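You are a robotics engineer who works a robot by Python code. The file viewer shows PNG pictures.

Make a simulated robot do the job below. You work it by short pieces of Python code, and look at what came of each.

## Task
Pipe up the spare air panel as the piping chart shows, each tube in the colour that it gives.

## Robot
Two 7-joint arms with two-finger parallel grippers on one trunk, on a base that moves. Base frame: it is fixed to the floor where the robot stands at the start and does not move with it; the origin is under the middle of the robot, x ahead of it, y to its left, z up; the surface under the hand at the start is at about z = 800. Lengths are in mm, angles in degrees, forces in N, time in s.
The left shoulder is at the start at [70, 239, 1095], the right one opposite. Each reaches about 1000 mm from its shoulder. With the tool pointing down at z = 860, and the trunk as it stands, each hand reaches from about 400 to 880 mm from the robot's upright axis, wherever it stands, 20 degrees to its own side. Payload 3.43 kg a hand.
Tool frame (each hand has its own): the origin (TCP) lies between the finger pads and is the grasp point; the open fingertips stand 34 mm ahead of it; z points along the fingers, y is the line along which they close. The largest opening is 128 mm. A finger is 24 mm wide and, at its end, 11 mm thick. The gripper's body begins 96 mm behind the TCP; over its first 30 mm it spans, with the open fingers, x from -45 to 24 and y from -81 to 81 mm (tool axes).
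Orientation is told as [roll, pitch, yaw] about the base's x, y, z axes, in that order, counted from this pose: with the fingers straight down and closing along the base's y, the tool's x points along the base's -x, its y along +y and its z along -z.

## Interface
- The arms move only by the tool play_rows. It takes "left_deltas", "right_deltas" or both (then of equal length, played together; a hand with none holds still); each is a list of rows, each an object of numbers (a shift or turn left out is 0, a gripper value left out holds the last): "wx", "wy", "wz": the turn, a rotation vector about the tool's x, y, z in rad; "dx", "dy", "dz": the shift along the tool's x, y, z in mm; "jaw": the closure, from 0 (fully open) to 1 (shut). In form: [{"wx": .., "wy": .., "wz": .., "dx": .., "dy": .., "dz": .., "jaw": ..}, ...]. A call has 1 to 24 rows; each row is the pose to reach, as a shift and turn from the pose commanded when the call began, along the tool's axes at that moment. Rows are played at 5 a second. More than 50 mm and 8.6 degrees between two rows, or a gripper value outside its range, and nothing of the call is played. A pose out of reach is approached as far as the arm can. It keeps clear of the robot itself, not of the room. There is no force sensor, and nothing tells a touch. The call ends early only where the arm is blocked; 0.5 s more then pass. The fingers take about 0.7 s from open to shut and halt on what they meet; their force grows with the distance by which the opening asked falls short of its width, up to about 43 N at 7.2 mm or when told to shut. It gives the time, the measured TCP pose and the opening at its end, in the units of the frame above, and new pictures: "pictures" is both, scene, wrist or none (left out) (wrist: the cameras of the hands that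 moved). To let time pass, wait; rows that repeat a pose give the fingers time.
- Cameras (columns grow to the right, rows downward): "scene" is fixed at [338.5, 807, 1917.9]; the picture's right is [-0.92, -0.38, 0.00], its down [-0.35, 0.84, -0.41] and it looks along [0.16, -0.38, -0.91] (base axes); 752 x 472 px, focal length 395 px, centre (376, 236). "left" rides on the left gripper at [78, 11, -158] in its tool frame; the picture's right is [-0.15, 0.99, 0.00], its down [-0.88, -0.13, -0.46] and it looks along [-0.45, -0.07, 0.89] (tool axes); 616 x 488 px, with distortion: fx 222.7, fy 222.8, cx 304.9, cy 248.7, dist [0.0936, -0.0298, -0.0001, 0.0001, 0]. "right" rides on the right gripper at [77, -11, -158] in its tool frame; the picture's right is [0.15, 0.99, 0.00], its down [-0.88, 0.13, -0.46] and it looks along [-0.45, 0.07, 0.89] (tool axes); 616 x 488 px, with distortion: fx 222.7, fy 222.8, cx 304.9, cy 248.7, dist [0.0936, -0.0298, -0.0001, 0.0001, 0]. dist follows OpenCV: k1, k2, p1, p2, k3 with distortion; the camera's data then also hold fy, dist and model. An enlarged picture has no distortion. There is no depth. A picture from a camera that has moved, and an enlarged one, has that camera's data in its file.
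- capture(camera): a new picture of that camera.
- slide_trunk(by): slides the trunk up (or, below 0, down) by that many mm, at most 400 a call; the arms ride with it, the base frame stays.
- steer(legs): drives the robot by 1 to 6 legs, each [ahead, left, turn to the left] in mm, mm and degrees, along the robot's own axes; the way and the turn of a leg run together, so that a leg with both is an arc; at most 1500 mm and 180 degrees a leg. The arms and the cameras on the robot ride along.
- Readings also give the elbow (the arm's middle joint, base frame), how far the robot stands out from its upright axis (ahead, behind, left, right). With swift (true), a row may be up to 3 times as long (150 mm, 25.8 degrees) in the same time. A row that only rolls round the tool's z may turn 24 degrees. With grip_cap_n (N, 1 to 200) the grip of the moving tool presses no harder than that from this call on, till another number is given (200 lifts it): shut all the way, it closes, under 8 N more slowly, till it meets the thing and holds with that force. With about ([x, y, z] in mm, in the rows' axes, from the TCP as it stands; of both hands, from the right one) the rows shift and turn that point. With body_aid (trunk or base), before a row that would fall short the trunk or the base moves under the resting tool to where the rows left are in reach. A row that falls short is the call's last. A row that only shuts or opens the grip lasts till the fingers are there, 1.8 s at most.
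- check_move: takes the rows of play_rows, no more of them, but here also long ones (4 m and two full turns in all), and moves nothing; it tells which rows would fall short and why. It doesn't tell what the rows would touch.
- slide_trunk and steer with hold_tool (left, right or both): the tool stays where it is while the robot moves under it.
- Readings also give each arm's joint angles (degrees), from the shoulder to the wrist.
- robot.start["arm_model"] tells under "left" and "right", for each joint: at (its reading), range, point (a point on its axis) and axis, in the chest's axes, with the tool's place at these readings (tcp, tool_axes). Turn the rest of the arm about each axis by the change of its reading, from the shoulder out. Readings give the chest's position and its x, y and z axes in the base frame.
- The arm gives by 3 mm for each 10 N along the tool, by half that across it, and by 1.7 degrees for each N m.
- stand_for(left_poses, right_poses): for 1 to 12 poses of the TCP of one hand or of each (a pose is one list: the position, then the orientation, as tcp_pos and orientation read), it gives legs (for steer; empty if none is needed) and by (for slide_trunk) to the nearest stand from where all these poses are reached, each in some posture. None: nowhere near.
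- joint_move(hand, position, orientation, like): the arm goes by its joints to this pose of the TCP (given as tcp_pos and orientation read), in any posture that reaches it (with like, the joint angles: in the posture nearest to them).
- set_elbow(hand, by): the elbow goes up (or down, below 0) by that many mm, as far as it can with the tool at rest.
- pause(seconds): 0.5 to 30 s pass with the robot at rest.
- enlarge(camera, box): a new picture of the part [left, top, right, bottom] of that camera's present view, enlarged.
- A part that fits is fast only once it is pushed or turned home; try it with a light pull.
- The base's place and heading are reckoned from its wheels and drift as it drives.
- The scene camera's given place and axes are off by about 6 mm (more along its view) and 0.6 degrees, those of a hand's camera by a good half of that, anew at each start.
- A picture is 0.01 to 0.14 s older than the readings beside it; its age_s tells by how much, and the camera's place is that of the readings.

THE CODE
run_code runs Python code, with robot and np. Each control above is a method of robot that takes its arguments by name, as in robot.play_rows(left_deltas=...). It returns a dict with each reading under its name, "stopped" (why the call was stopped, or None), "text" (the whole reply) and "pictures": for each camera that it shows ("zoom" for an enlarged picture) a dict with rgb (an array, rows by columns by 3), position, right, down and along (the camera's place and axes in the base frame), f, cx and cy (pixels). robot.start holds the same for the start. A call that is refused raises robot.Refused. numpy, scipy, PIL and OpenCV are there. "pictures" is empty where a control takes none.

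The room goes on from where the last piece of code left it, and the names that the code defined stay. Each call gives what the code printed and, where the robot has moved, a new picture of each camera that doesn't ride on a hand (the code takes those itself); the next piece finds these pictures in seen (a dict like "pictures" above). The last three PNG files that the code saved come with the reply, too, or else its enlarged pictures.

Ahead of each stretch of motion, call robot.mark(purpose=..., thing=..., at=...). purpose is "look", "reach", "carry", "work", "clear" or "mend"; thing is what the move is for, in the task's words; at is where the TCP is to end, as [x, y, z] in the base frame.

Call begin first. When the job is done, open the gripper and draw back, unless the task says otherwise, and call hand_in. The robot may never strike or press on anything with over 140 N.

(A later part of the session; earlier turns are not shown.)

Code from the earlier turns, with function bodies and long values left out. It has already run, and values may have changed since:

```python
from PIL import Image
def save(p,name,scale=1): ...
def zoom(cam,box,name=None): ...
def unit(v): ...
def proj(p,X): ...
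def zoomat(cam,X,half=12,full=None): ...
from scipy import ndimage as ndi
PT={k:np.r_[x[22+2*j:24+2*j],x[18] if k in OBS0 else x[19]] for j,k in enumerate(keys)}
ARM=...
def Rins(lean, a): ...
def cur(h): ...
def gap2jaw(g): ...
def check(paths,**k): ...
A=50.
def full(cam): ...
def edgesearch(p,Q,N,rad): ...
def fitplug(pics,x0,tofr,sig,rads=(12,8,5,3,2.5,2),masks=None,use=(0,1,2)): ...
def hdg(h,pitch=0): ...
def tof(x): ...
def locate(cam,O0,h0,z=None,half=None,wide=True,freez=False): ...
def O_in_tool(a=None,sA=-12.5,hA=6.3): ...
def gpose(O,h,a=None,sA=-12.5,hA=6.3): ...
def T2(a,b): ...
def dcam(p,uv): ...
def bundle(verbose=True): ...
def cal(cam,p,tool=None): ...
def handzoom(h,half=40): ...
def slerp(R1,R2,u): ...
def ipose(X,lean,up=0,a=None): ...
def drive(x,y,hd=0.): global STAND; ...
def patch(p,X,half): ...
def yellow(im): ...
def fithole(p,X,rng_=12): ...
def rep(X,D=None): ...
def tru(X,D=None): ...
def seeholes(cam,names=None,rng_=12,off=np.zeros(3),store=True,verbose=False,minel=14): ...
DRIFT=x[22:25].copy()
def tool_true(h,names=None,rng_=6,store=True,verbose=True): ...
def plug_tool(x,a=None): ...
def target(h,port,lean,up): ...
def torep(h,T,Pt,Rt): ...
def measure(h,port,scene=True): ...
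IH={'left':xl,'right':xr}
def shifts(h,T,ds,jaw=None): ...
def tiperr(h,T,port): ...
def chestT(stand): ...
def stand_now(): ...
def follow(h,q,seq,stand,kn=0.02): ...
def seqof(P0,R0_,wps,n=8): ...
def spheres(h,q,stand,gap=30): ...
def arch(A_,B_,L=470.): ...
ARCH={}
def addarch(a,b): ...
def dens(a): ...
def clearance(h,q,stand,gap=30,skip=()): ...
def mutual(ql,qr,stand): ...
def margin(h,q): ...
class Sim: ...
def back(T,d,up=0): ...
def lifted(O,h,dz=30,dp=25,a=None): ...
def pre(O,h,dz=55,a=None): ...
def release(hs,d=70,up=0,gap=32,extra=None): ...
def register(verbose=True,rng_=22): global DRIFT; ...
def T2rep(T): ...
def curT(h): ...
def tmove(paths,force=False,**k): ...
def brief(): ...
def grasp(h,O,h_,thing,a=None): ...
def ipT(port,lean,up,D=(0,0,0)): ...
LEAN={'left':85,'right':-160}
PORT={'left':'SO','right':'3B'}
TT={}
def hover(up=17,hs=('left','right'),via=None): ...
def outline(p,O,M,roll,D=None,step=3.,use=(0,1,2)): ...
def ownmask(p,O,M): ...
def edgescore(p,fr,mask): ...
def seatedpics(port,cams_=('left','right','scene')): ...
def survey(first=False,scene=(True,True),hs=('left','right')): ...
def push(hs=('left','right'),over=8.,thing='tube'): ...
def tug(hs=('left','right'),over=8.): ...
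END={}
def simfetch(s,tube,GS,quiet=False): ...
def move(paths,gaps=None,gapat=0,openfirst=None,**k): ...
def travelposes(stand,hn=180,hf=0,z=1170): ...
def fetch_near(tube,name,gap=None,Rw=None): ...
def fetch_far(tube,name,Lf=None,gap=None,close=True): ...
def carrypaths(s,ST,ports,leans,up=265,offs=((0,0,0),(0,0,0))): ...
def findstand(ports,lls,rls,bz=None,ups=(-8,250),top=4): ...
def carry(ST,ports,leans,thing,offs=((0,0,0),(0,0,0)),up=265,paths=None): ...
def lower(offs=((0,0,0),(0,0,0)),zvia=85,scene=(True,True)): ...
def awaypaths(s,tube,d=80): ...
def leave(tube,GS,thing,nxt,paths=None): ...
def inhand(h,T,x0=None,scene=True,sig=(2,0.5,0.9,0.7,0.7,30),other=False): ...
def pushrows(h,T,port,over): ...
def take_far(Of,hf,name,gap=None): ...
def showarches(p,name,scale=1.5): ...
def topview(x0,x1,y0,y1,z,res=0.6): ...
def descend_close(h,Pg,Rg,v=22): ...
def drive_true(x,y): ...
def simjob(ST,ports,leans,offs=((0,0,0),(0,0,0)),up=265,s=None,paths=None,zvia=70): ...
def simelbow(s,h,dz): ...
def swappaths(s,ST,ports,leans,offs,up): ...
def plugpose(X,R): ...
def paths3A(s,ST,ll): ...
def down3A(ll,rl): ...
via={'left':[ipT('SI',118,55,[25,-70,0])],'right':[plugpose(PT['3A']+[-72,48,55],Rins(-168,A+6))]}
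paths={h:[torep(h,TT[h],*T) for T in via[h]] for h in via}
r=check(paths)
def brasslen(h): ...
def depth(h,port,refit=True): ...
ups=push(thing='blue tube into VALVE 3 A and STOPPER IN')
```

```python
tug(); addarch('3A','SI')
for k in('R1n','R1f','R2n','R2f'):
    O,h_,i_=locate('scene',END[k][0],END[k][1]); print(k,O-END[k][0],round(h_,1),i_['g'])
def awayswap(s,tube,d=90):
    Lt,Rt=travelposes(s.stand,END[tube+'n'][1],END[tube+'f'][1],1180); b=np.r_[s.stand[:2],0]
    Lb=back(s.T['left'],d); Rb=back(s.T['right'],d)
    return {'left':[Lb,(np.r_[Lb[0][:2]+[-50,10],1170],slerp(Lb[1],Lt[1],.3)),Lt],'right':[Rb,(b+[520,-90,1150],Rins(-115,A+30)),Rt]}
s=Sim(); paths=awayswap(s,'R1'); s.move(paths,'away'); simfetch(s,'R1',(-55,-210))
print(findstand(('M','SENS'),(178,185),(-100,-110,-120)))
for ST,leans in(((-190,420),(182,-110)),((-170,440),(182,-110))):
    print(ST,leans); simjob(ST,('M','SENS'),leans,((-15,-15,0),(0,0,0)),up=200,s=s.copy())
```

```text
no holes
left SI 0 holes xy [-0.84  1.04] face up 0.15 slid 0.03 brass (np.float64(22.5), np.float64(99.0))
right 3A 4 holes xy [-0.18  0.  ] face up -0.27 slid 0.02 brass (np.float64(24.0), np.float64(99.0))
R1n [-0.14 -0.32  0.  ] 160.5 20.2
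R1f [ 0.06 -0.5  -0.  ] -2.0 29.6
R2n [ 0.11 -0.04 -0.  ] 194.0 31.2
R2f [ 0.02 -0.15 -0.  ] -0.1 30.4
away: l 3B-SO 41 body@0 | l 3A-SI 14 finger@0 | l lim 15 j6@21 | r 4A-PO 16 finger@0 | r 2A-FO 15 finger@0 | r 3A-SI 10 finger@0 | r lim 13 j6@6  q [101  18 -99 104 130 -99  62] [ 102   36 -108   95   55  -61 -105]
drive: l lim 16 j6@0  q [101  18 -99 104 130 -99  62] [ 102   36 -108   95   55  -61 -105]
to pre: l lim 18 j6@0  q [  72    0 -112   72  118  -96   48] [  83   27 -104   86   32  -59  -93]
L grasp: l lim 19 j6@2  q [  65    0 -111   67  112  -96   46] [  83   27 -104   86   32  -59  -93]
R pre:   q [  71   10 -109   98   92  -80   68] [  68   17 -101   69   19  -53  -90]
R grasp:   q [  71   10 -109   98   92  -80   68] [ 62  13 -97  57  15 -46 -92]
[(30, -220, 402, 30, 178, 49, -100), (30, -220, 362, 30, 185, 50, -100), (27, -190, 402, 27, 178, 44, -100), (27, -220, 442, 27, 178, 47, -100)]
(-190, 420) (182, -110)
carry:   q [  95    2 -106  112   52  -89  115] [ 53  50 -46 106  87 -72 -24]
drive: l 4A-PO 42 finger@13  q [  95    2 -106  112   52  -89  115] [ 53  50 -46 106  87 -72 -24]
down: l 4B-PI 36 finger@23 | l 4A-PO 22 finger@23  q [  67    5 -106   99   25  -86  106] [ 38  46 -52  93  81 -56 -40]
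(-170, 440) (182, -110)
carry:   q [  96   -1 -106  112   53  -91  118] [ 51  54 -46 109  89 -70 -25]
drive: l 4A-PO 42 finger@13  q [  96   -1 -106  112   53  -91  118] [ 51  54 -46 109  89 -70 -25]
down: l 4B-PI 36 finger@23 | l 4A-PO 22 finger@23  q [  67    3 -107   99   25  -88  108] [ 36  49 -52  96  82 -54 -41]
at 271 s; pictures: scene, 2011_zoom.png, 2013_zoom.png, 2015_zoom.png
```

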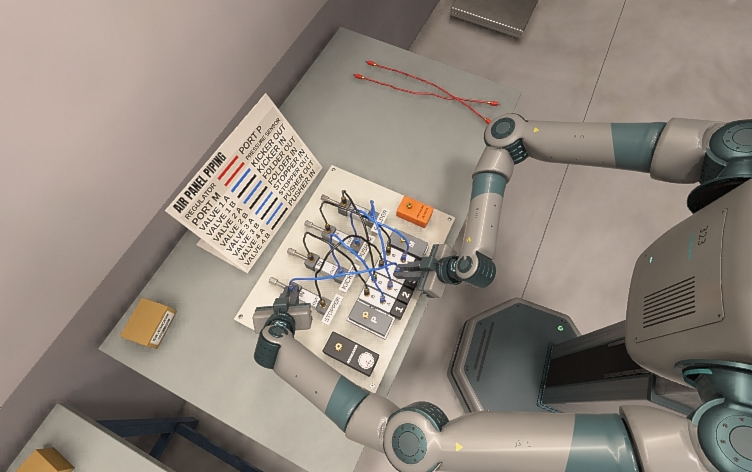

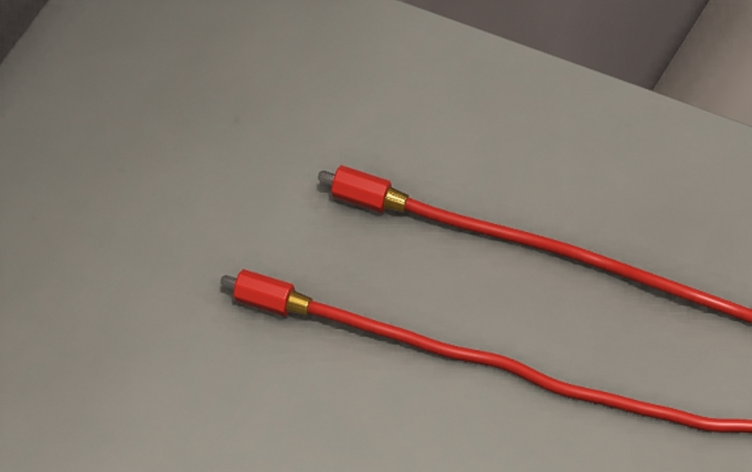

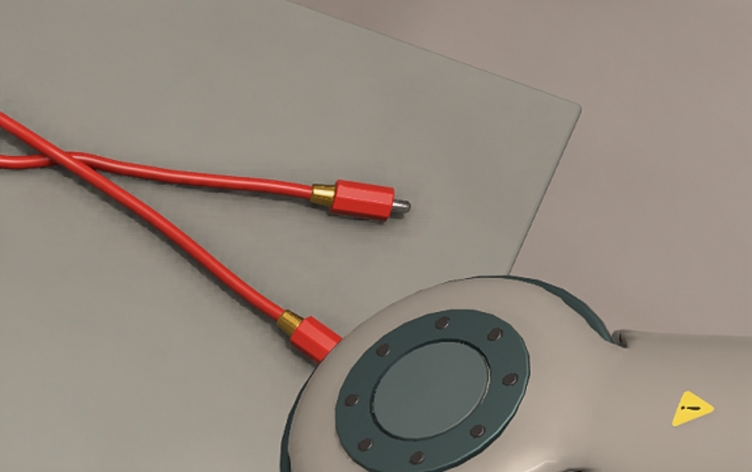

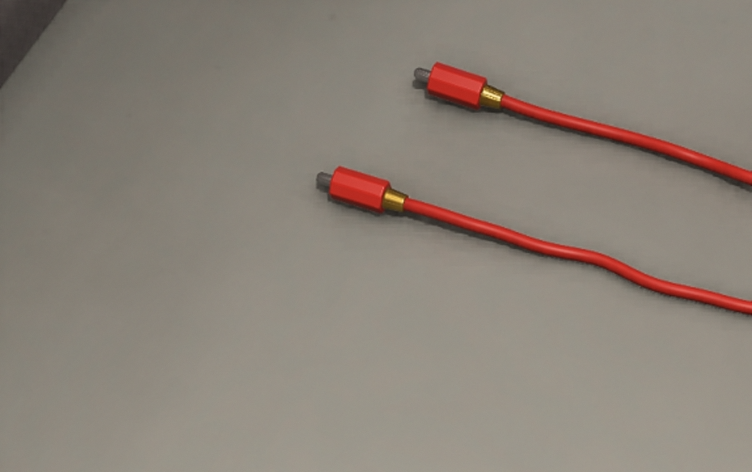

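```python
s=Sim(); leave('R1',(-55,-210),'blue tube','red tube',paths=awayswap(s,'R1'))
fetch_near('R1','red tube'); fetch_far('R1','red tube'); brief()
for ST,leans in(((-200,400),(182,-108)),((-185,400),(182,-108))):
    print(ST,leans); simjob(ST,('M','SENS'),leans,((-15,-15,0),(0,0,0)),up=180)
```

```text
off right [-1.6  -2.38  5.1 ] [ 0.14 -0.2   0.04]
drive: l lim 16 j6@0  q [100  18 -98 105 129 -98  64] [ 100   38 -104   97   53  -63 -105]
too few fittings 2
l [ 357 -152 1179] gap 32.5 q [100  18 -98 105 129 -98  64] elbow [ 397  121 1415]
r [ 737 -434 1185] gap 32.2 q [ 100   38 -104   97   53  -63 -105] elbow [ 340 -702 1402]
near [ 288.64 -197.76  807.5 ] 156.8 25.4 0.47 vs map [1.18 7.61 0.  ]
left gap 13.5 off [-0.58  1.69 -0.53]
far [ 800.77 -301.8   807.5 ] -2.8 26.2 0.41 vs map [-1.9   3.34  0.  ]
right gap 13.4 off [ 1.32  0.89 -0.81]
l [ 324 -196  860] gap 13.5 q [  76    9 -116   98   95  -74   64] elbow [ 399   54 1227]
r [ 789 -287  832] gap 13.4 q [  65    8 -106   51   20  -42  -87] elbow [ 370 -486 1162]
(-200, 400) (182, -108)
carry: b  45 wrist/fore@5  q [  92    7 -108  114   48  -89  116] [ 57  46 -55 101  88 -67 -28]
drive: l 4A-PO 38 finger@13  q [  92    7 -108  114   48  -89  116] [ 57  46 -55 101  88 -67 -28]
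down: l 4B-PI 36 finger@23 | l 4A-PO 22 finger@23  q [  66   10 -105  100   23  -85  105] [ 44  41 -59  88  83 -54 -43]
(-185, 400) (182, -108)
carry: b  45 wrist/fore@5  q [  93    6 -108  116   48  -90  118] [ 56  47 -55 104  87 -67 -26]
drive: l 4A-PO 38 finger@13  q [  93    6 -108  116   48  -90  118] [ 56  47 -55 104  87 -67 -26]
down: l 4B-PI 36 finger@23 | l 4A-PO 22 finger@23  q [  66   10 -106  102   23  -87  107] [ 43  43 -59  91  82 -54 -41]
at 291 s; pictures: scene, s.png, o.png
```

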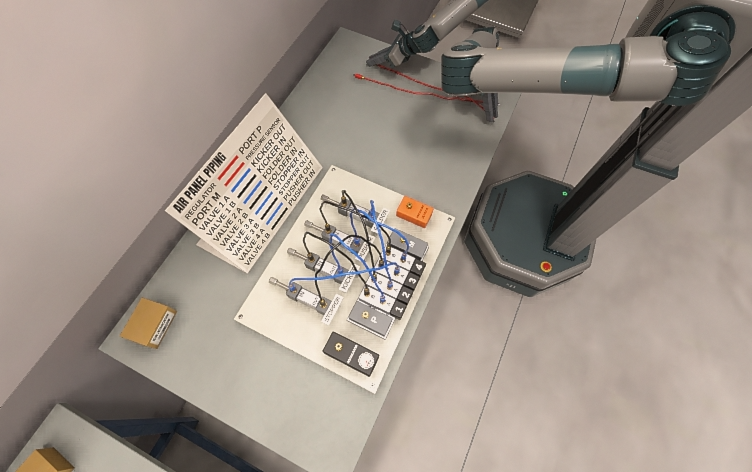

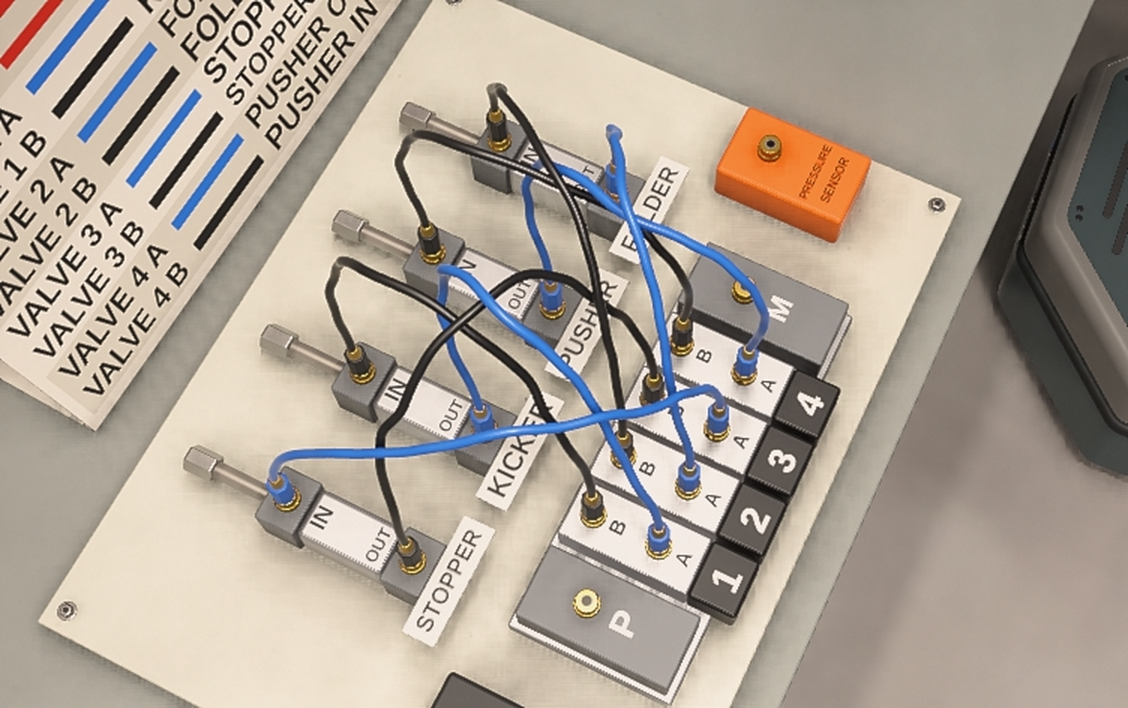

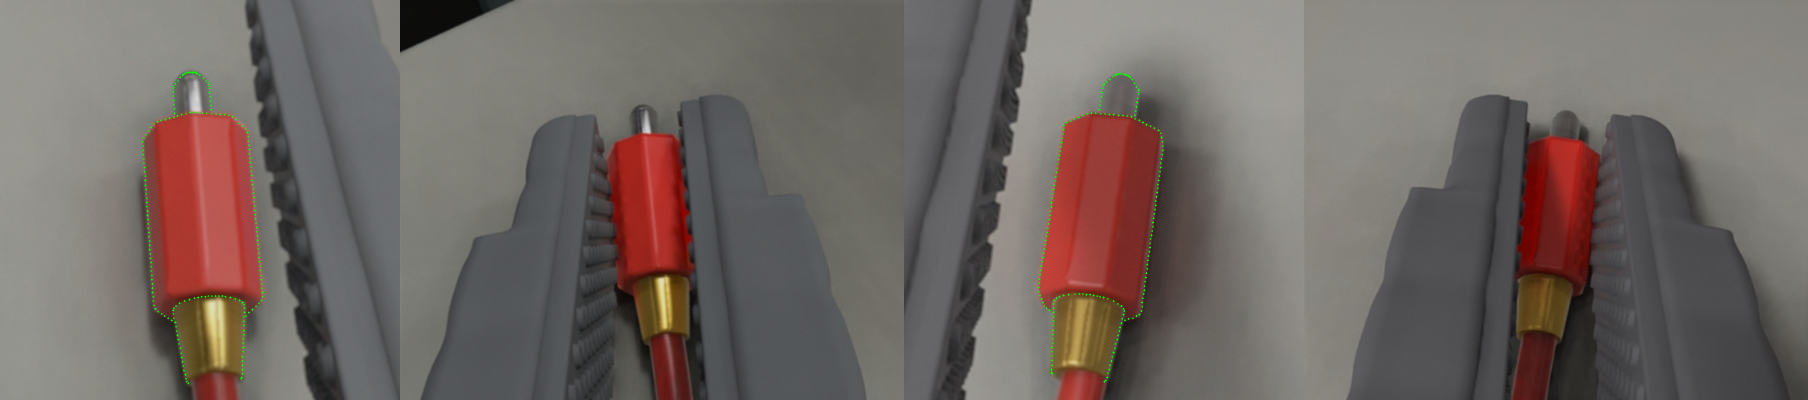

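```python
OFFS=((-15,-20,0),(0,0,0))
carry((-198,400),('M','SENS'),(184,-108),'red tube to PORT M and PRESSURE SENSOR',OFFS,up=200)
```

```text
drive:   q [ 100    4 -112  114   54  -86  122] [ 65  50 -65 105  91 -62 -25]
drift [19.53  6.81  0.16] 7 fittings, median err 0.13
l [ 385  335 1096] gap 13.5 q [ 101    3 -112  114   54  -85  122] elbow [ 276  618 1416]
r [ 438  219 1096] gap 13.4 q [ 66  50 -66 105  92 -61 -25] elbow [ 124 -166 1239]
left 4 holes; corr [-0.15 -0.58 -0.01  0.02  0.02 -0.03] rms 0.011
left in hand [-0.07  0.14 -0.94 -0.98  0.32 23.77] rms 0.4
    M tip err [-18.9 -22.7] face up 200.83 tilt [-0.91  0.2 ]
right 3 holes; corr [ 0.07  1.5   0.03 -0.03  0.    0.02] rms 0.002
right in hand [-0.63 -0.16 -0.53  0.16 -0.08  2.37] rms 0.46
    SENS tip err [-5.71 -3.78] face up 201.24 tilt [ 0.38 -0.1 ]
at 301 s; pictures: scene, o.png, s.png, lr.png
```

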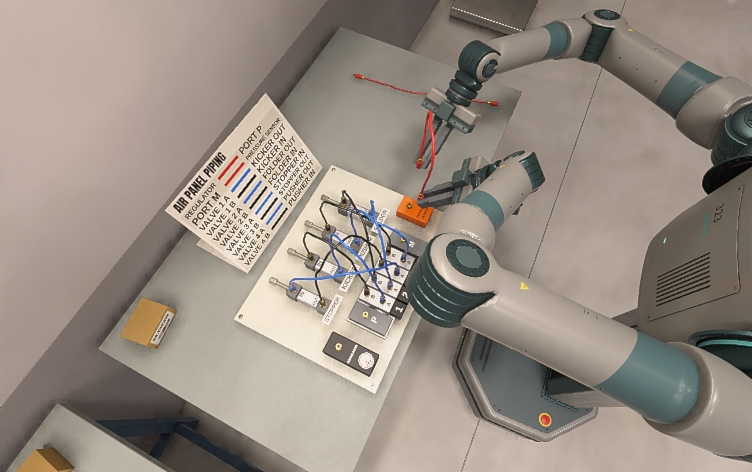

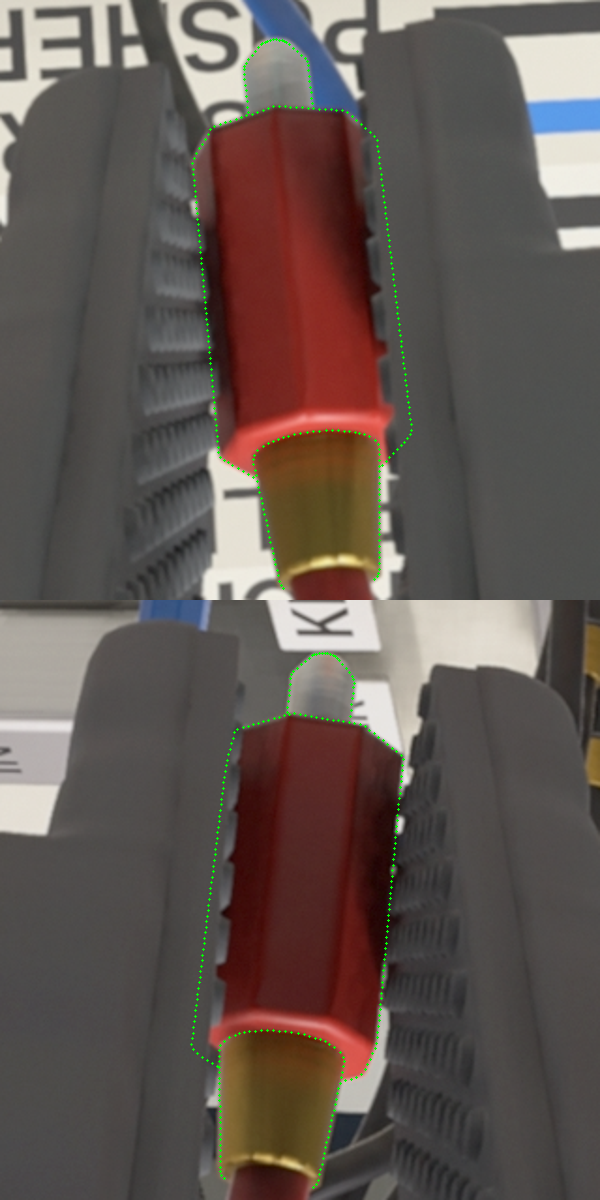

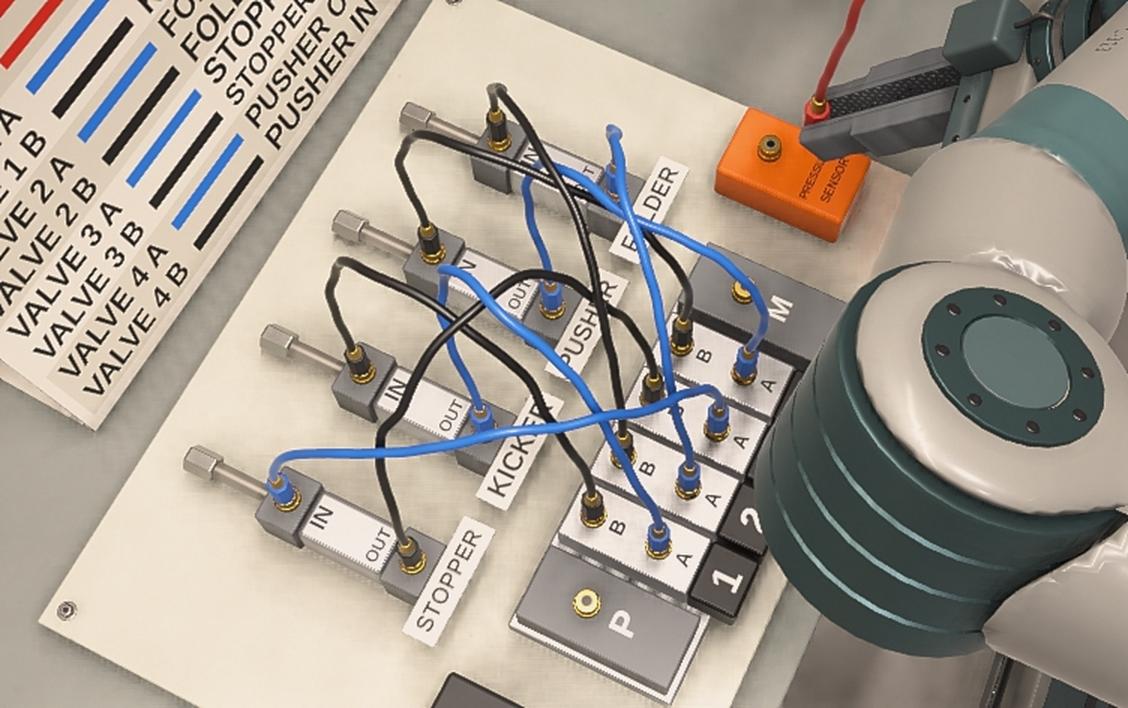

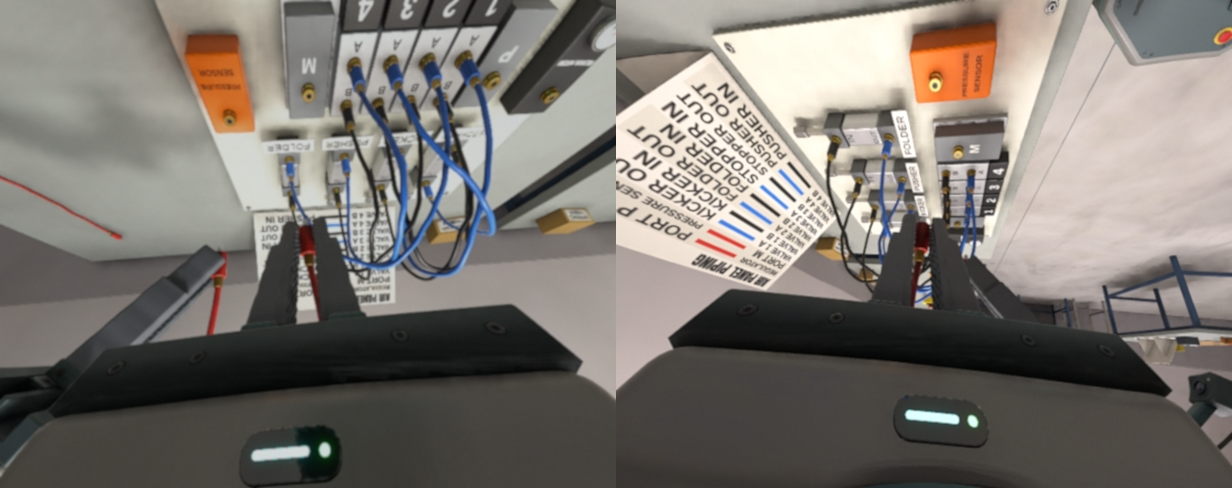

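```python
import inspect
print(PORT,LEAN,OFFS,DRIFT)
brief() if 'brief' in globals() and len(inspect.signature(brief).parameters)==0 else None
save(zoom('scene',[240,170,480,340]),'s.png',1.5)
```

```text
{'left': 'M', 'right': 'SENS'} {'left': 184, 'right': -108} ((-15, -20, 0), (0, 0, 0)) [19.53  6.81  0.16]
l [ 385  335 1096] gap 13.5 q [ 101    3 -112  114   54  -85  122] elbow [ 276  618 1416]
r [ 438  219 1096] gap 13.4 q [ 66  50 -66 105  92 -61 -25] elbow [ 124 -166 1239]
at 301 s; pictures: s.png
```

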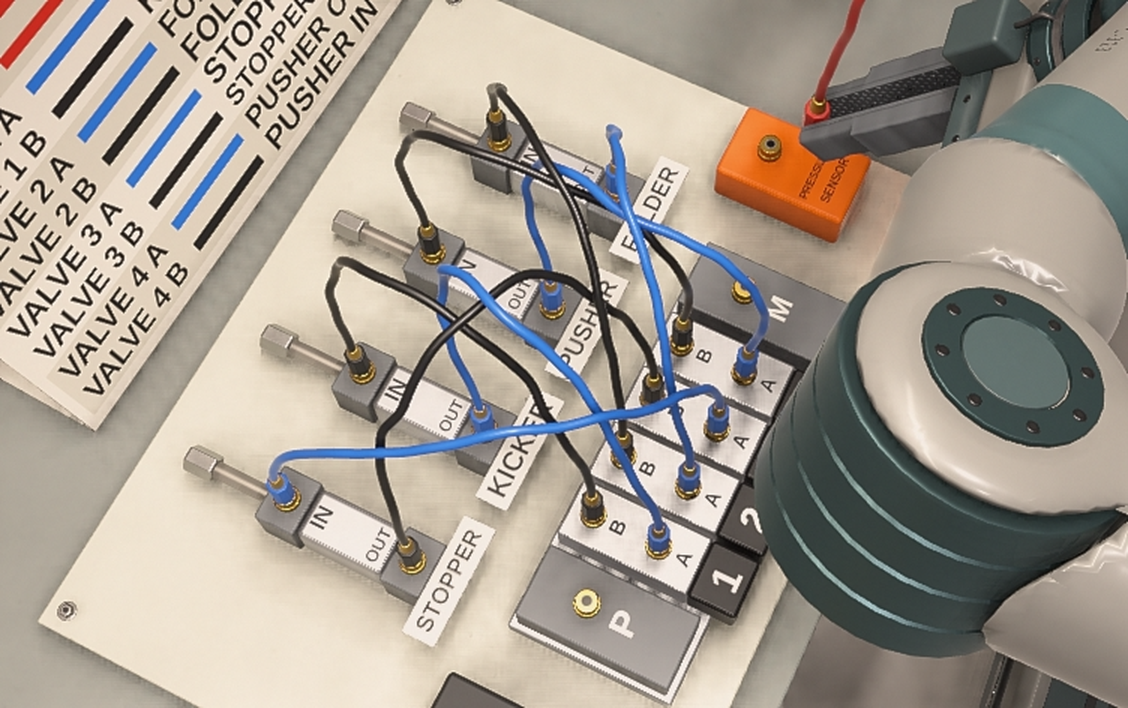

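```python
lower(OFFS,zvia=70)
```

```text
l [404 357 913] gap 13.5 q [  84    2 -126  103   34  -78  127] elbow [ 274  617 1282]
r [444 223 911] gap 13.4 q [ 51  45 -70  92  86 -48 -38] elbow [ 112 -133 1153]
left 3 holes; corr [-1.39  0.91 -1.01  0.07 -0.03  0.12] rms 0.007
left own only [-0.45  0.17 -1.56 -0.69  0.18] scene score 25.7
left in hand [ 0.03  0.14 -0.92 -1.92  0.28 23.04] rms 0.32
    M tip err [-0.97  1.  ] face up 17.37 tilt [-0.76 -0.23]
right 1 holes; corr [ 1.07  1.62  0.29  0.01 -0.   -0.  ] rms 0.0
right own only [-0.65 -0.07 -0.52  0.17  0.02] scene score 27.2
right in hand [-0.52 -0.07 -0.23  0.22  0.02 -0.72] rms 0.37
    SENS tip err [1.25 1.07] face up 16.65 tilt [0.34 0.12]
at 303 s; pictures: scene, o.png, s.png
```

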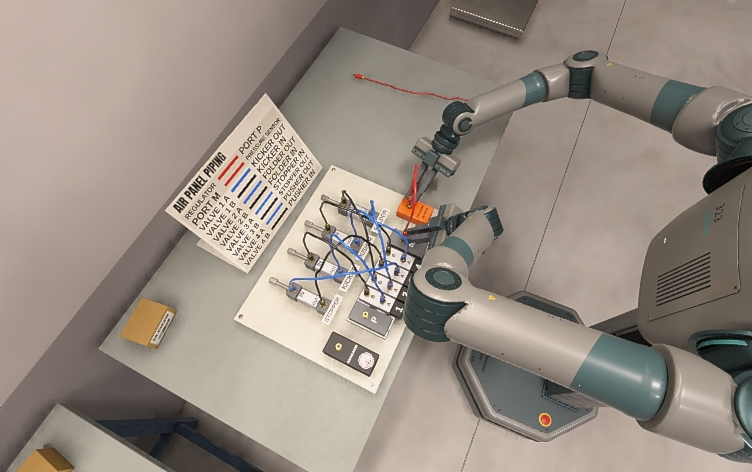

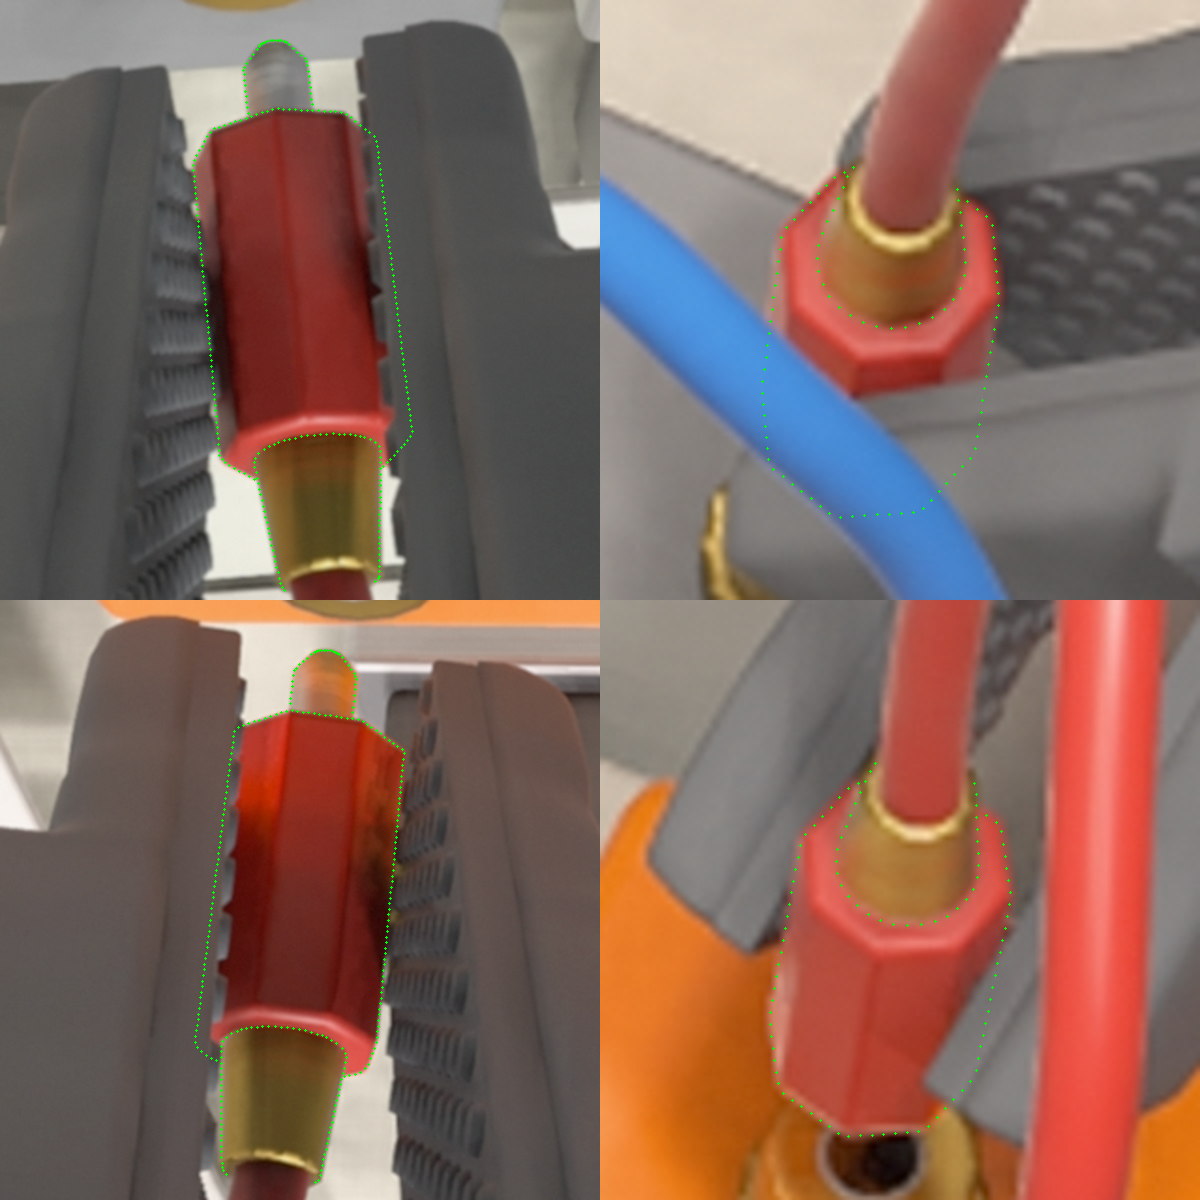

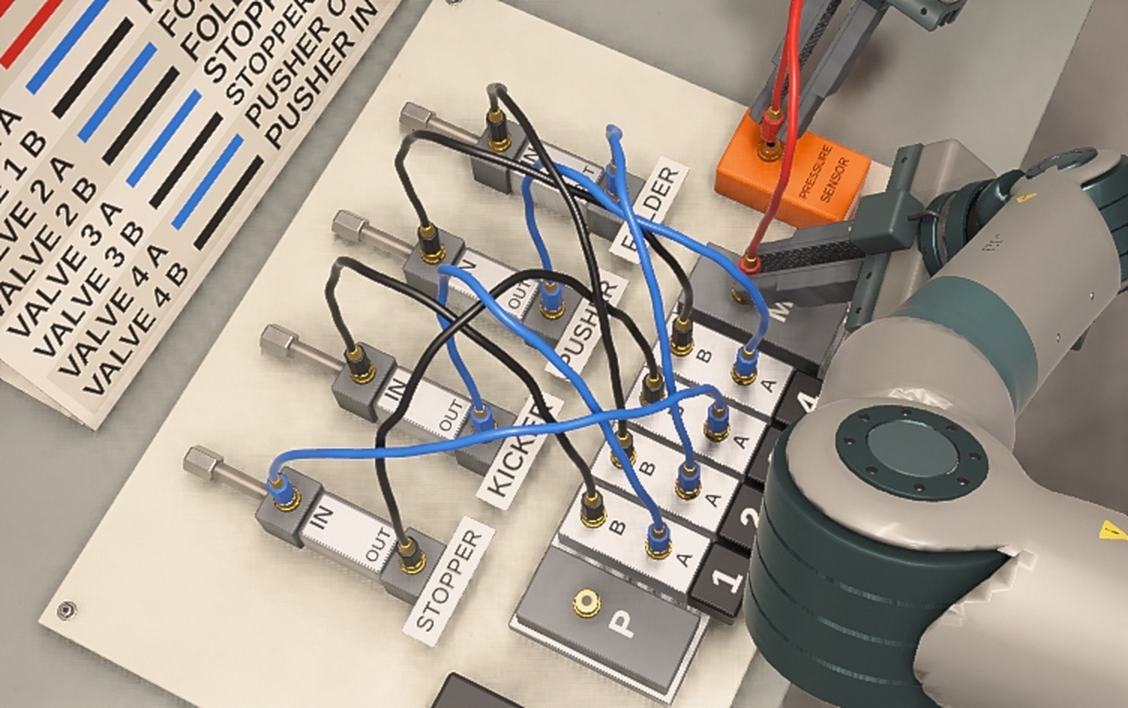

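```python
ups=push(thing='red tube into PORT M and PRESSURE SENSOR'); print(ups); brief()
```

```text
left M 1 holes xy [0.54 0.82] face up -0.72 slid -0.0 brass (np.float64(21.0), np.float64(99.0))
no holes
right SENS 0 holes xy [-0.27 -1.7 ] face up -0.63 slid -0.04 brass (np.float64(23.0), np.float64(27.0))
{'left': np.float64(-0.18181818181818182), 'right': np.float64(-13.636363636363637)}
l [404 355 893] gap 13.5 q [  81    2 -126  100   32  -77  127] elbow [ 275  612 1262]
r [443 222 894] gap 13.4 q [ 50  44 -70  89  88 -46 -41] elbow [ 112 -129 1148]
at 305 s; pictures: scene, hz.png
```

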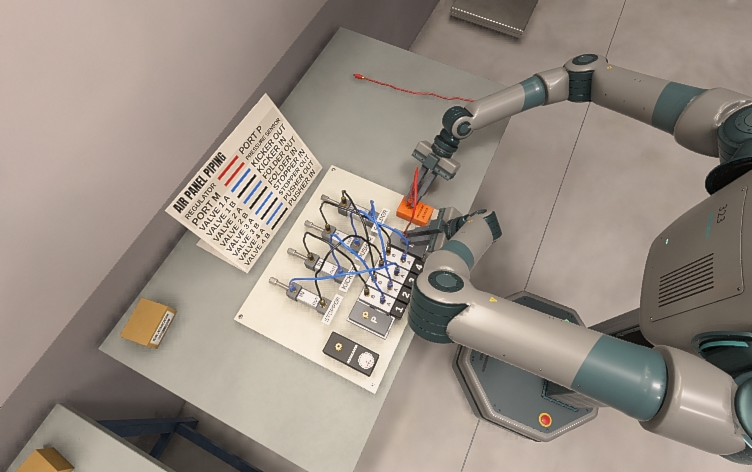

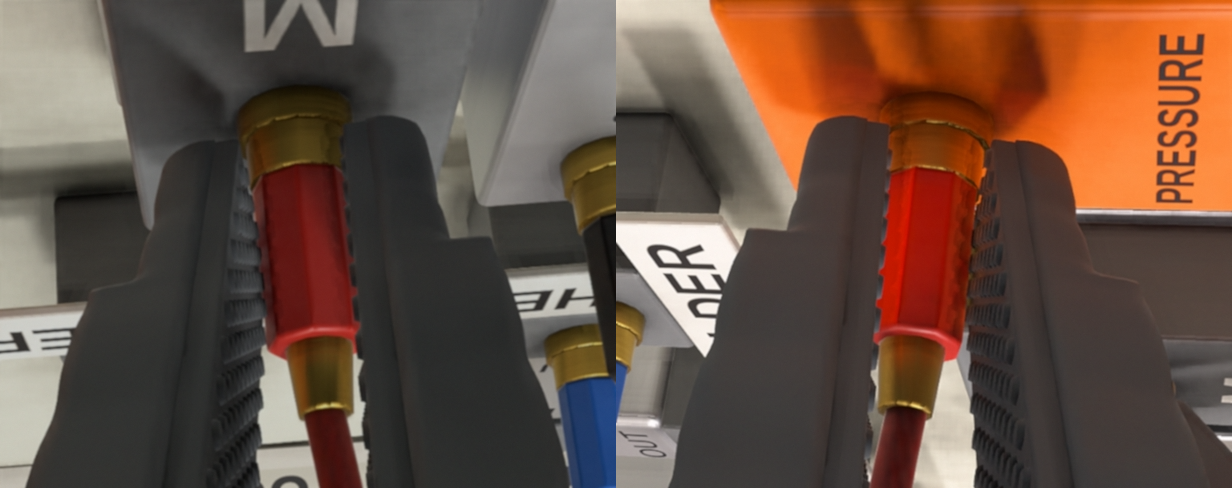

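```python
tug(); addarch('M','SENS'); brief()
Image.fromarray(np.hstack([handzoom(h,40)['rgb'] for h in ('left','right')])).save('hz.png')
```

```text
left M 1 holes xy [-0.23  0.9 ] face up -0.81 slid 0.05 brass (np.float64(22.0), np.float64(99.5))
no holes
right SENS 0 holes xy [-0.33 -1.67] face up -0.6 slid 0.07 brass (np.float64(23.5), np.float64(28.0))
l [404 356 894] gap 13.5 q [  82    2 -126  101   34  -77  127] elbow [ 274  609 1268]
r [443 222 894] gap 13.4 q [ 51  44 -71  90  87 -47 -39] elbow [ 110 -132 1145]
at 306 s; pictures: scene, hz.png
```

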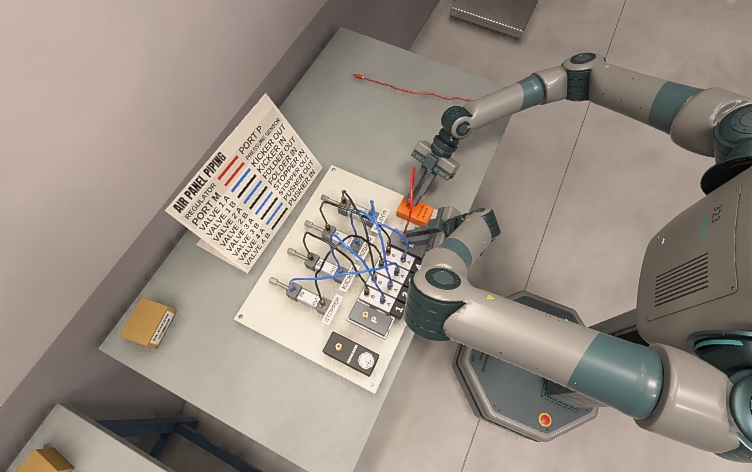

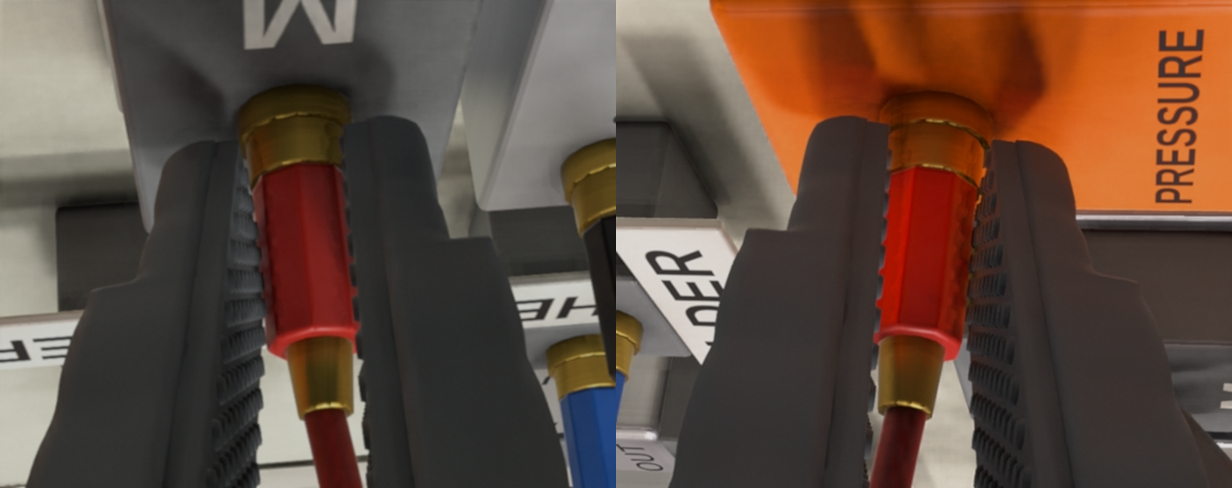

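```python
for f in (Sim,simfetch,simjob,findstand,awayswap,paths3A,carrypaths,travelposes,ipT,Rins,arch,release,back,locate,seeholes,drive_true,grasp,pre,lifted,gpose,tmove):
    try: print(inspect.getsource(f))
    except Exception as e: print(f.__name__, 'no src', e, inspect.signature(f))
print({k:v for k,v in END.items() if k.startswith('R')})
save(zoom('scene',[330,40,520,160]),'s.png',1.5)
```

```text
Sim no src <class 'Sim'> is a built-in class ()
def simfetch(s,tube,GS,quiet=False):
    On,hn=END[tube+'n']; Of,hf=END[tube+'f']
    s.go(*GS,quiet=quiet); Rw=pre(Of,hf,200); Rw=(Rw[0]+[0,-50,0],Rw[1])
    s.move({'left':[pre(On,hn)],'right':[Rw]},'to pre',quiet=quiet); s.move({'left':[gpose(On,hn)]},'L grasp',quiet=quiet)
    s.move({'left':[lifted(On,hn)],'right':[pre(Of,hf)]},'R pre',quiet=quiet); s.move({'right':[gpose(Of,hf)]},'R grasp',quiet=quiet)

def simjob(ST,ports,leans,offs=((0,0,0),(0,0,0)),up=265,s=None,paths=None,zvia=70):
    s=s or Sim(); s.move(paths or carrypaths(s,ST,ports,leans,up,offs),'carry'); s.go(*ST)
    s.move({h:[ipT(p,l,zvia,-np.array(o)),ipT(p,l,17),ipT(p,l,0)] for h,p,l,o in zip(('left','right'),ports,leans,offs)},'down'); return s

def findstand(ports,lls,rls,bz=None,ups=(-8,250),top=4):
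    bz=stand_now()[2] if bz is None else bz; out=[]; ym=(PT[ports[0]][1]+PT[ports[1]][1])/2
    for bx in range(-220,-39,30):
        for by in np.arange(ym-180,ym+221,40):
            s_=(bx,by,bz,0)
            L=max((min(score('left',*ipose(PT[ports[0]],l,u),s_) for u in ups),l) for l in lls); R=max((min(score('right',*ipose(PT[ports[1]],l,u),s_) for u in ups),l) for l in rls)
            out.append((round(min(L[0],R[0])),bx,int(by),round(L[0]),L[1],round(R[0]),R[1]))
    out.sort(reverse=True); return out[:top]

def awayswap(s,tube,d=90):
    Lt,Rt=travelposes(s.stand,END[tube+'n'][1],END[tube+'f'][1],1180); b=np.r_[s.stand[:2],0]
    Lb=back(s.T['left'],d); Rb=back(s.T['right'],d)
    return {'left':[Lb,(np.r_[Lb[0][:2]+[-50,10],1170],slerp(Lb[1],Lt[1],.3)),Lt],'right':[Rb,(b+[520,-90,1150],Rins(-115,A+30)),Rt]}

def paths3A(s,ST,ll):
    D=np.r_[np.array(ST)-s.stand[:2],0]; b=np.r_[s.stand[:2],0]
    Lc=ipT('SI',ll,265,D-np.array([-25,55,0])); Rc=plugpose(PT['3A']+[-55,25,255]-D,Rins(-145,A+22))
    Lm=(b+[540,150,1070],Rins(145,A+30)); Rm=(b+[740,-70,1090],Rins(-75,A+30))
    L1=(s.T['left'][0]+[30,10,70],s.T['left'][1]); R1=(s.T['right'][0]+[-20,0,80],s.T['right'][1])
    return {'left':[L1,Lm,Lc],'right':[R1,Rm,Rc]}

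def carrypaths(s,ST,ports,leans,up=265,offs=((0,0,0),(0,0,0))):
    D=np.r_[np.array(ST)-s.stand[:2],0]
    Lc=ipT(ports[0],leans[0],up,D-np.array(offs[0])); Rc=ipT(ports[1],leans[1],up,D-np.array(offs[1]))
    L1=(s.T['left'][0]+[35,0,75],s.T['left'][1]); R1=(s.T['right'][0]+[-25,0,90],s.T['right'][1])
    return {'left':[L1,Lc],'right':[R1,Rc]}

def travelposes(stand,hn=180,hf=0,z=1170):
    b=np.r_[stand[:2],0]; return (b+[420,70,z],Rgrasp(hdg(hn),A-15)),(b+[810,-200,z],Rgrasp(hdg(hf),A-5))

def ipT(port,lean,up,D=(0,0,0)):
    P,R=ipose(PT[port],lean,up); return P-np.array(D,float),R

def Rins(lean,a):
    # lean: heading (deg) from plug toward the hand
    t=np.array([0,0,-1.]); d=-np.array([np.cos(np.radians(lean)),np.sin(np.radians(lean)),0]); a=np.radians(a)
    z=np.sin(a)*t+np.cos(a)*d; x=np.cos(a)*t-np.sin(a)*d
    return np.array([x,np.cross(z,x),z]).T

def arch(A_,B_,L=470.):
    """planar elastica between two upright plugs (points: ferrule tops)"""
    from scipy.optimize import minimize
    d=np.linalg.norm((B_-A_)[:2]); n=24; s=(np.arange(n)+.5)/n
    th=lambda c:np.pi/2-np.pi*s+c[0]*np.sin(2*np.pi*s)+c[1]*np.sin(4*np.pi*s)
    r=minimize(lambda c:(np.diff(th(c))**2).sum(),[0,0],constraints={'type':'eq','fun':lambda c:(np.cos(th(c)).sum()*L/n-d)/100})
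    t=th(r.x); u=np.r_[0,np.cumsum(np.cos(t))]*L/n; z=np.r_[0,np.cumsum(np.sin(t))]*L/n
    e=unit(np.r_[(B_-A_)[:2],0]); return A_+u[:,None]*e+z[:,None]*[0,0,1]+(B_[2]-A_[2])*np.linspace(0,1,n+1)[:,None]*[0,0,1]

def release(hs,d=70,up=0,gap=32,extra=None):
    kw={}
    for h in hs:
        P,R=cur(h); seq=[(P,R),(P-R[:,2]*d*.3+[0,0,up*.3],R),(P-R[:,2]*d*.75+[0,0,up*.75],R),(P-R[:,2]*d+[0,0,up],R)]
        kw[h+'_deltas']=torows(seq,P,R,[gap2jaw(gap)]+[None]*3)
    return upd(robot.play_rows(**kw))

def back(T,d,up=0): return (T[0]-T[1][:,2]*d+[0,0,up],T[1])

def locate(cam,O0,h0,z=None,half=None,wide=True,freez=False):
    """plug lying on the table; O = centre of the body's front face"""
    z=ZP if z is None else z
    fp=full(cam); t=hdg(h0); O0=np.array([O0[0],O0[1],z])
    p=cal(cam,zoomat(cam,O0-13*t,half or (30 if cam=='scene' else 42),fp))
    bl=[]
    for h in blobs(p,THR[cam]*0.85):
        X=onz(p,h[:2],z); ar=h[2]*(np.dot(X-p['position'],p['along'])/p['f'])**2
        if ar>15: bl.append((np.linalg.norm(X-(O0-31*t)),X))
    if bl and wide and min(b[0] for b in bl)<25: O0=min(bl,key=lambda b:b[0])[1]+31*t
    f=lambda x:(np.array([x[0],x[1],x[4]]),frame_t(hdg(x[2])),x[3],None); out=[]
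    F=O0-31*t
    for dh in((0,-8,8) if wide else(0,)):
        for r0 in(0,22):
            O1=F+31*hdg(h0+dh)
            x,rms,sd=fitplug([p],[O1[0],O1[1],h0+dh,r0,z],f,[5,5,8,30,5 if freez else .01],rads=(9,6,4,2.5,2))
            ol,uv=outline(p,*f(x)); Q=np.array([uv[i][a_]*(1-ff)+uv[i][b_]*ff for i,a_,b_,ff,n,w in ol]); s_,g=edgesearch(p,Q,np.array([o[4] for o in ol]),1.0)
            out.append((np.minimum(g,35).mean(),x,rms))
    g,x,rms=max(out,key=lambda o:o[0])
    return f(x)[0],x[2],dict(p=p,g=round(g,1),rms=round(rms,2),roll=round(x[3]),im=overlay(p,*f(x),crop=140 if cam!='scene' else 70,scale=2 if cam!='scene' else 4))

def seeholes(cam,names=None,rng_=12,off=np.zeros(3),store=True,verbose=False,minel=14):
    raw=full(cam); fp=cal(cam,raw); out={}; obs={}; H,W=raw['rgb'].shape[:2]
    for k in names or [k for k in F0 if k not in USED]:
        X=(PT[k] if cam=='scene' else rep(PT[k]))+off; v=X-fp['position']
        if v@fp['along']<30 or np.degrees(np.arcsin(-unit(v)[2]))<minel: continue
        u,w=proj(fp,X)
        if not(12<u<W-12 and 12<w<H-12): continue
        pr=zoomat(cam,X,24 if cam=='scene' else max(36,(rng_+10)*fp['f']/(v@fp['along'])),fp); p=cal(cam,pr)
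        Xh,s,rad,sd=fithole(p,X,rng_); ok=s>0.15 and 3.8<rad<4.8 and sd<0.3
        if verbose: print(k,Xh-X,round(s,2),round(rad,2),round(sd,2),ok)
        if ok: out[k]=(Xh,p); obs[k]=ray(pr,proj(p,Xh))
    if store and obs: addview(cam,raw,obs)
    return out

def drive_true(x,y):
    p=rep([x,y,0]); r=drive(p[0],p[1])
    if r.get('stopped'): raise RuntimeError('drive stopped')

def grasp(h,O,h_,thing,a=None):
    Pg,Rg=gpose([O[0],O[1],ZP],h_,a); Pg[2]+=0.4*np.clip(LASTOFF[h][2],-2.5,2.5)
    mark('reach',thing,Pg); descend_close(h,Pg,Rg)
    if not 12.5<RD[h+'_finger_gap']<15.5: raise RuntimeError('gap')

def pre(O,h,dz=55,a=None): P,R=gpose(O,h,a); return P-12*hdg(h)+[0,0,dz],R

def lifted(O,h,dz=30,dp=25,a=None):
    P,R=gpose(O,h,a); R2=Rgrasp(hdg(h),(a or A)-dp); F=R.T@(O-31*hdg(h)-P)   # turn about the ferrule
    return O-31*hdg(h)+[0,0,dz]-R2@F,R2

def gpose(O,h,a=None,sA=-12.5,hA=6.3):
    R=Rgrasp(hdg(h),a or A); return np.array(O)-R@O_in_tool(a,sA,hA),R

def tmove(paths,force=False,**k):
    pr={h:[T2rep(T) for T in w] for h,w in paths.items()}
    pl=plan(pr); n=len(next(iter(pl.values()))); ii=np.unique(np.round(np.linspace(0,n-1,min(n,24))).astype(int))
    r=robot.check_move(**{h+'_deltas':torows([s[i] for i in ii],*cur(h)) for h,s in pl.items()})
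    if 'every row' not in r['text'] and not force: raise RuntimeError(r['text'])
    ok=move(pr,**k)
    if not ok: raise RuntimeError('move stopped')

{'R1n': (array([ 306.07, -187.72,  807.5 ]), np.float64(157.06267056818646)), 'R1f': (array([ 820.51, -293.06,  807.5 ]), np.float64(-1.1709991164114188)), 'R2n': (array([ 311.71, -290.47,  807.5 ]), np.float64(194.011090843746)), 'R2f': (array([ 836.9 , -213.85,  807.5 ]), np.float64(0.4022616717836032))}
at 306 s; pictures: s.png
```

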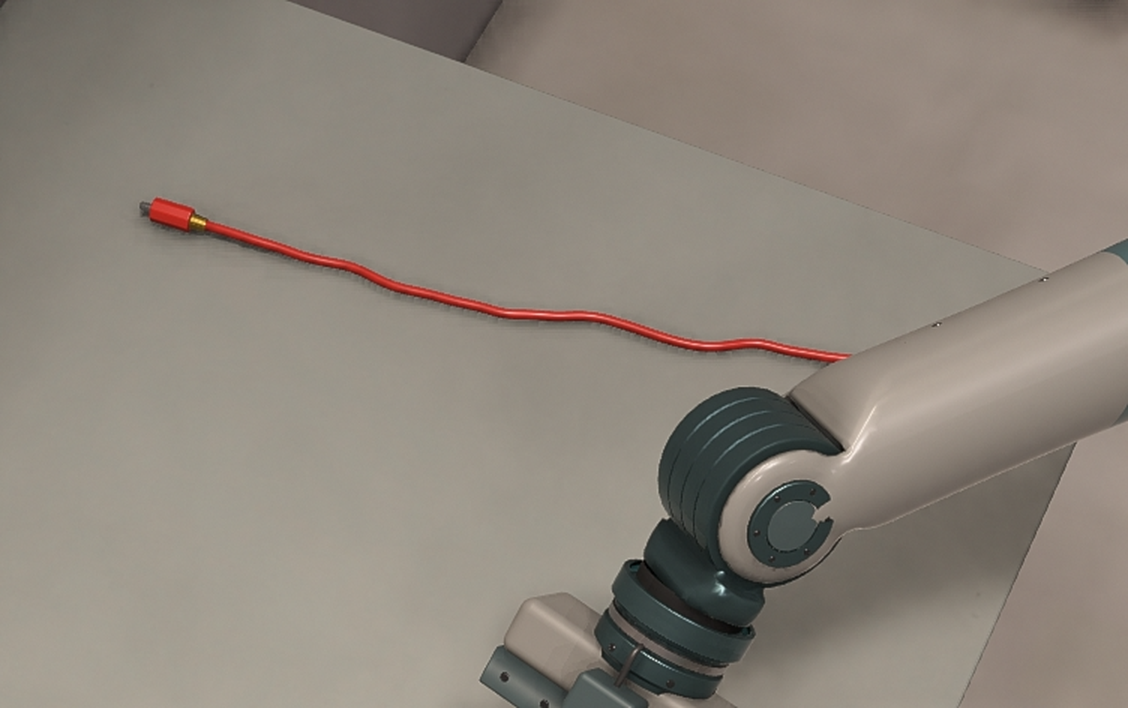

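```python
O,h_,i1=locate('scene',*END['R2f']); print(O,h_,i1['g'],i1['rms'])
print(ARCH['M-SENS'].round(0)[::3])
GS=(-55,-260)
s=Sim(); print(s.stand)
pa=awaypaths(s,'R2'); 
for h in pa: print(h,[p[0].round(0) for p in pa[h]])
s.move(pa,'away'); simfetch(s,'R2',GS)
print(findstand(('REG','P'),(100,110,120,130),(-150,-165,-175,175)))
```

```text
[ 836.93 -213.99  807.5 ] -0.1315295297650517 30.5 0.47
[[ 428.  359.  879.]
 [ 427.  362.  939.]
 [ 425.  371.  997.]
 [ 427.  363. 1055.]
 [ 436.  322. 1093.]
 [ 447.  267. 1085.]
 [ 454.  236. 1036.]
 [ 453.  237.  978.]
 [ 452.  246.  920.]]
[-198.12  388.79  256.8    -0.1 ]
left [array([352., 353., 954.]), array([ 319.,  379., 1120.]), array([ 222.,  459., 1170.])]
right [array([427., 174., 956.]), array([ 474.,  177., 1120.]), array([ 612.,  189., 1170.])]
away: l 4B-PI 41 finger@0 | l 4A-PO 23 finger@0 | l M-SENS 10 finger@0 | r M-SENS 12 finger@0  q [ 90  31 -87 110 126 -90  94] [  89   36  -90   94   49  -67 -114]
drive:   q [ 90  31 -87 110 126 -90  94] [  89   36  -90   94   49  -67 -114]
to pre:   q [ 63  15 -96  79 116 -84  73] [  77   10  -93   71   30  -63 -101]
L grasp:   q [ 57  13 -95  74 111 -83  69] [  77   10  -93   71   30  -63 -101]
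R pre: r lim 20 j2@7 | b  1 wrist/fore@7  q [  64   16 -100  100   87  -74   96] [ 64  -3 -95  46  20 -49 -99]
R grasp: r lim 8 j4@7 | b  -43 wrist/fore@7  q [  64   16 -100  100   87  -74   96] [  59  -14  -92   19   19  -34 -104]
[(34, -190, 475, 46, 110, 34, -150), (34, -220, 515, 50, 110, 34, -150), (33, -220, 475, 50, 110, 33, -150), (32, -220, 555, 49, 110, 32, -175)]
at 306 s; pictures: 2129_zoom.png
```

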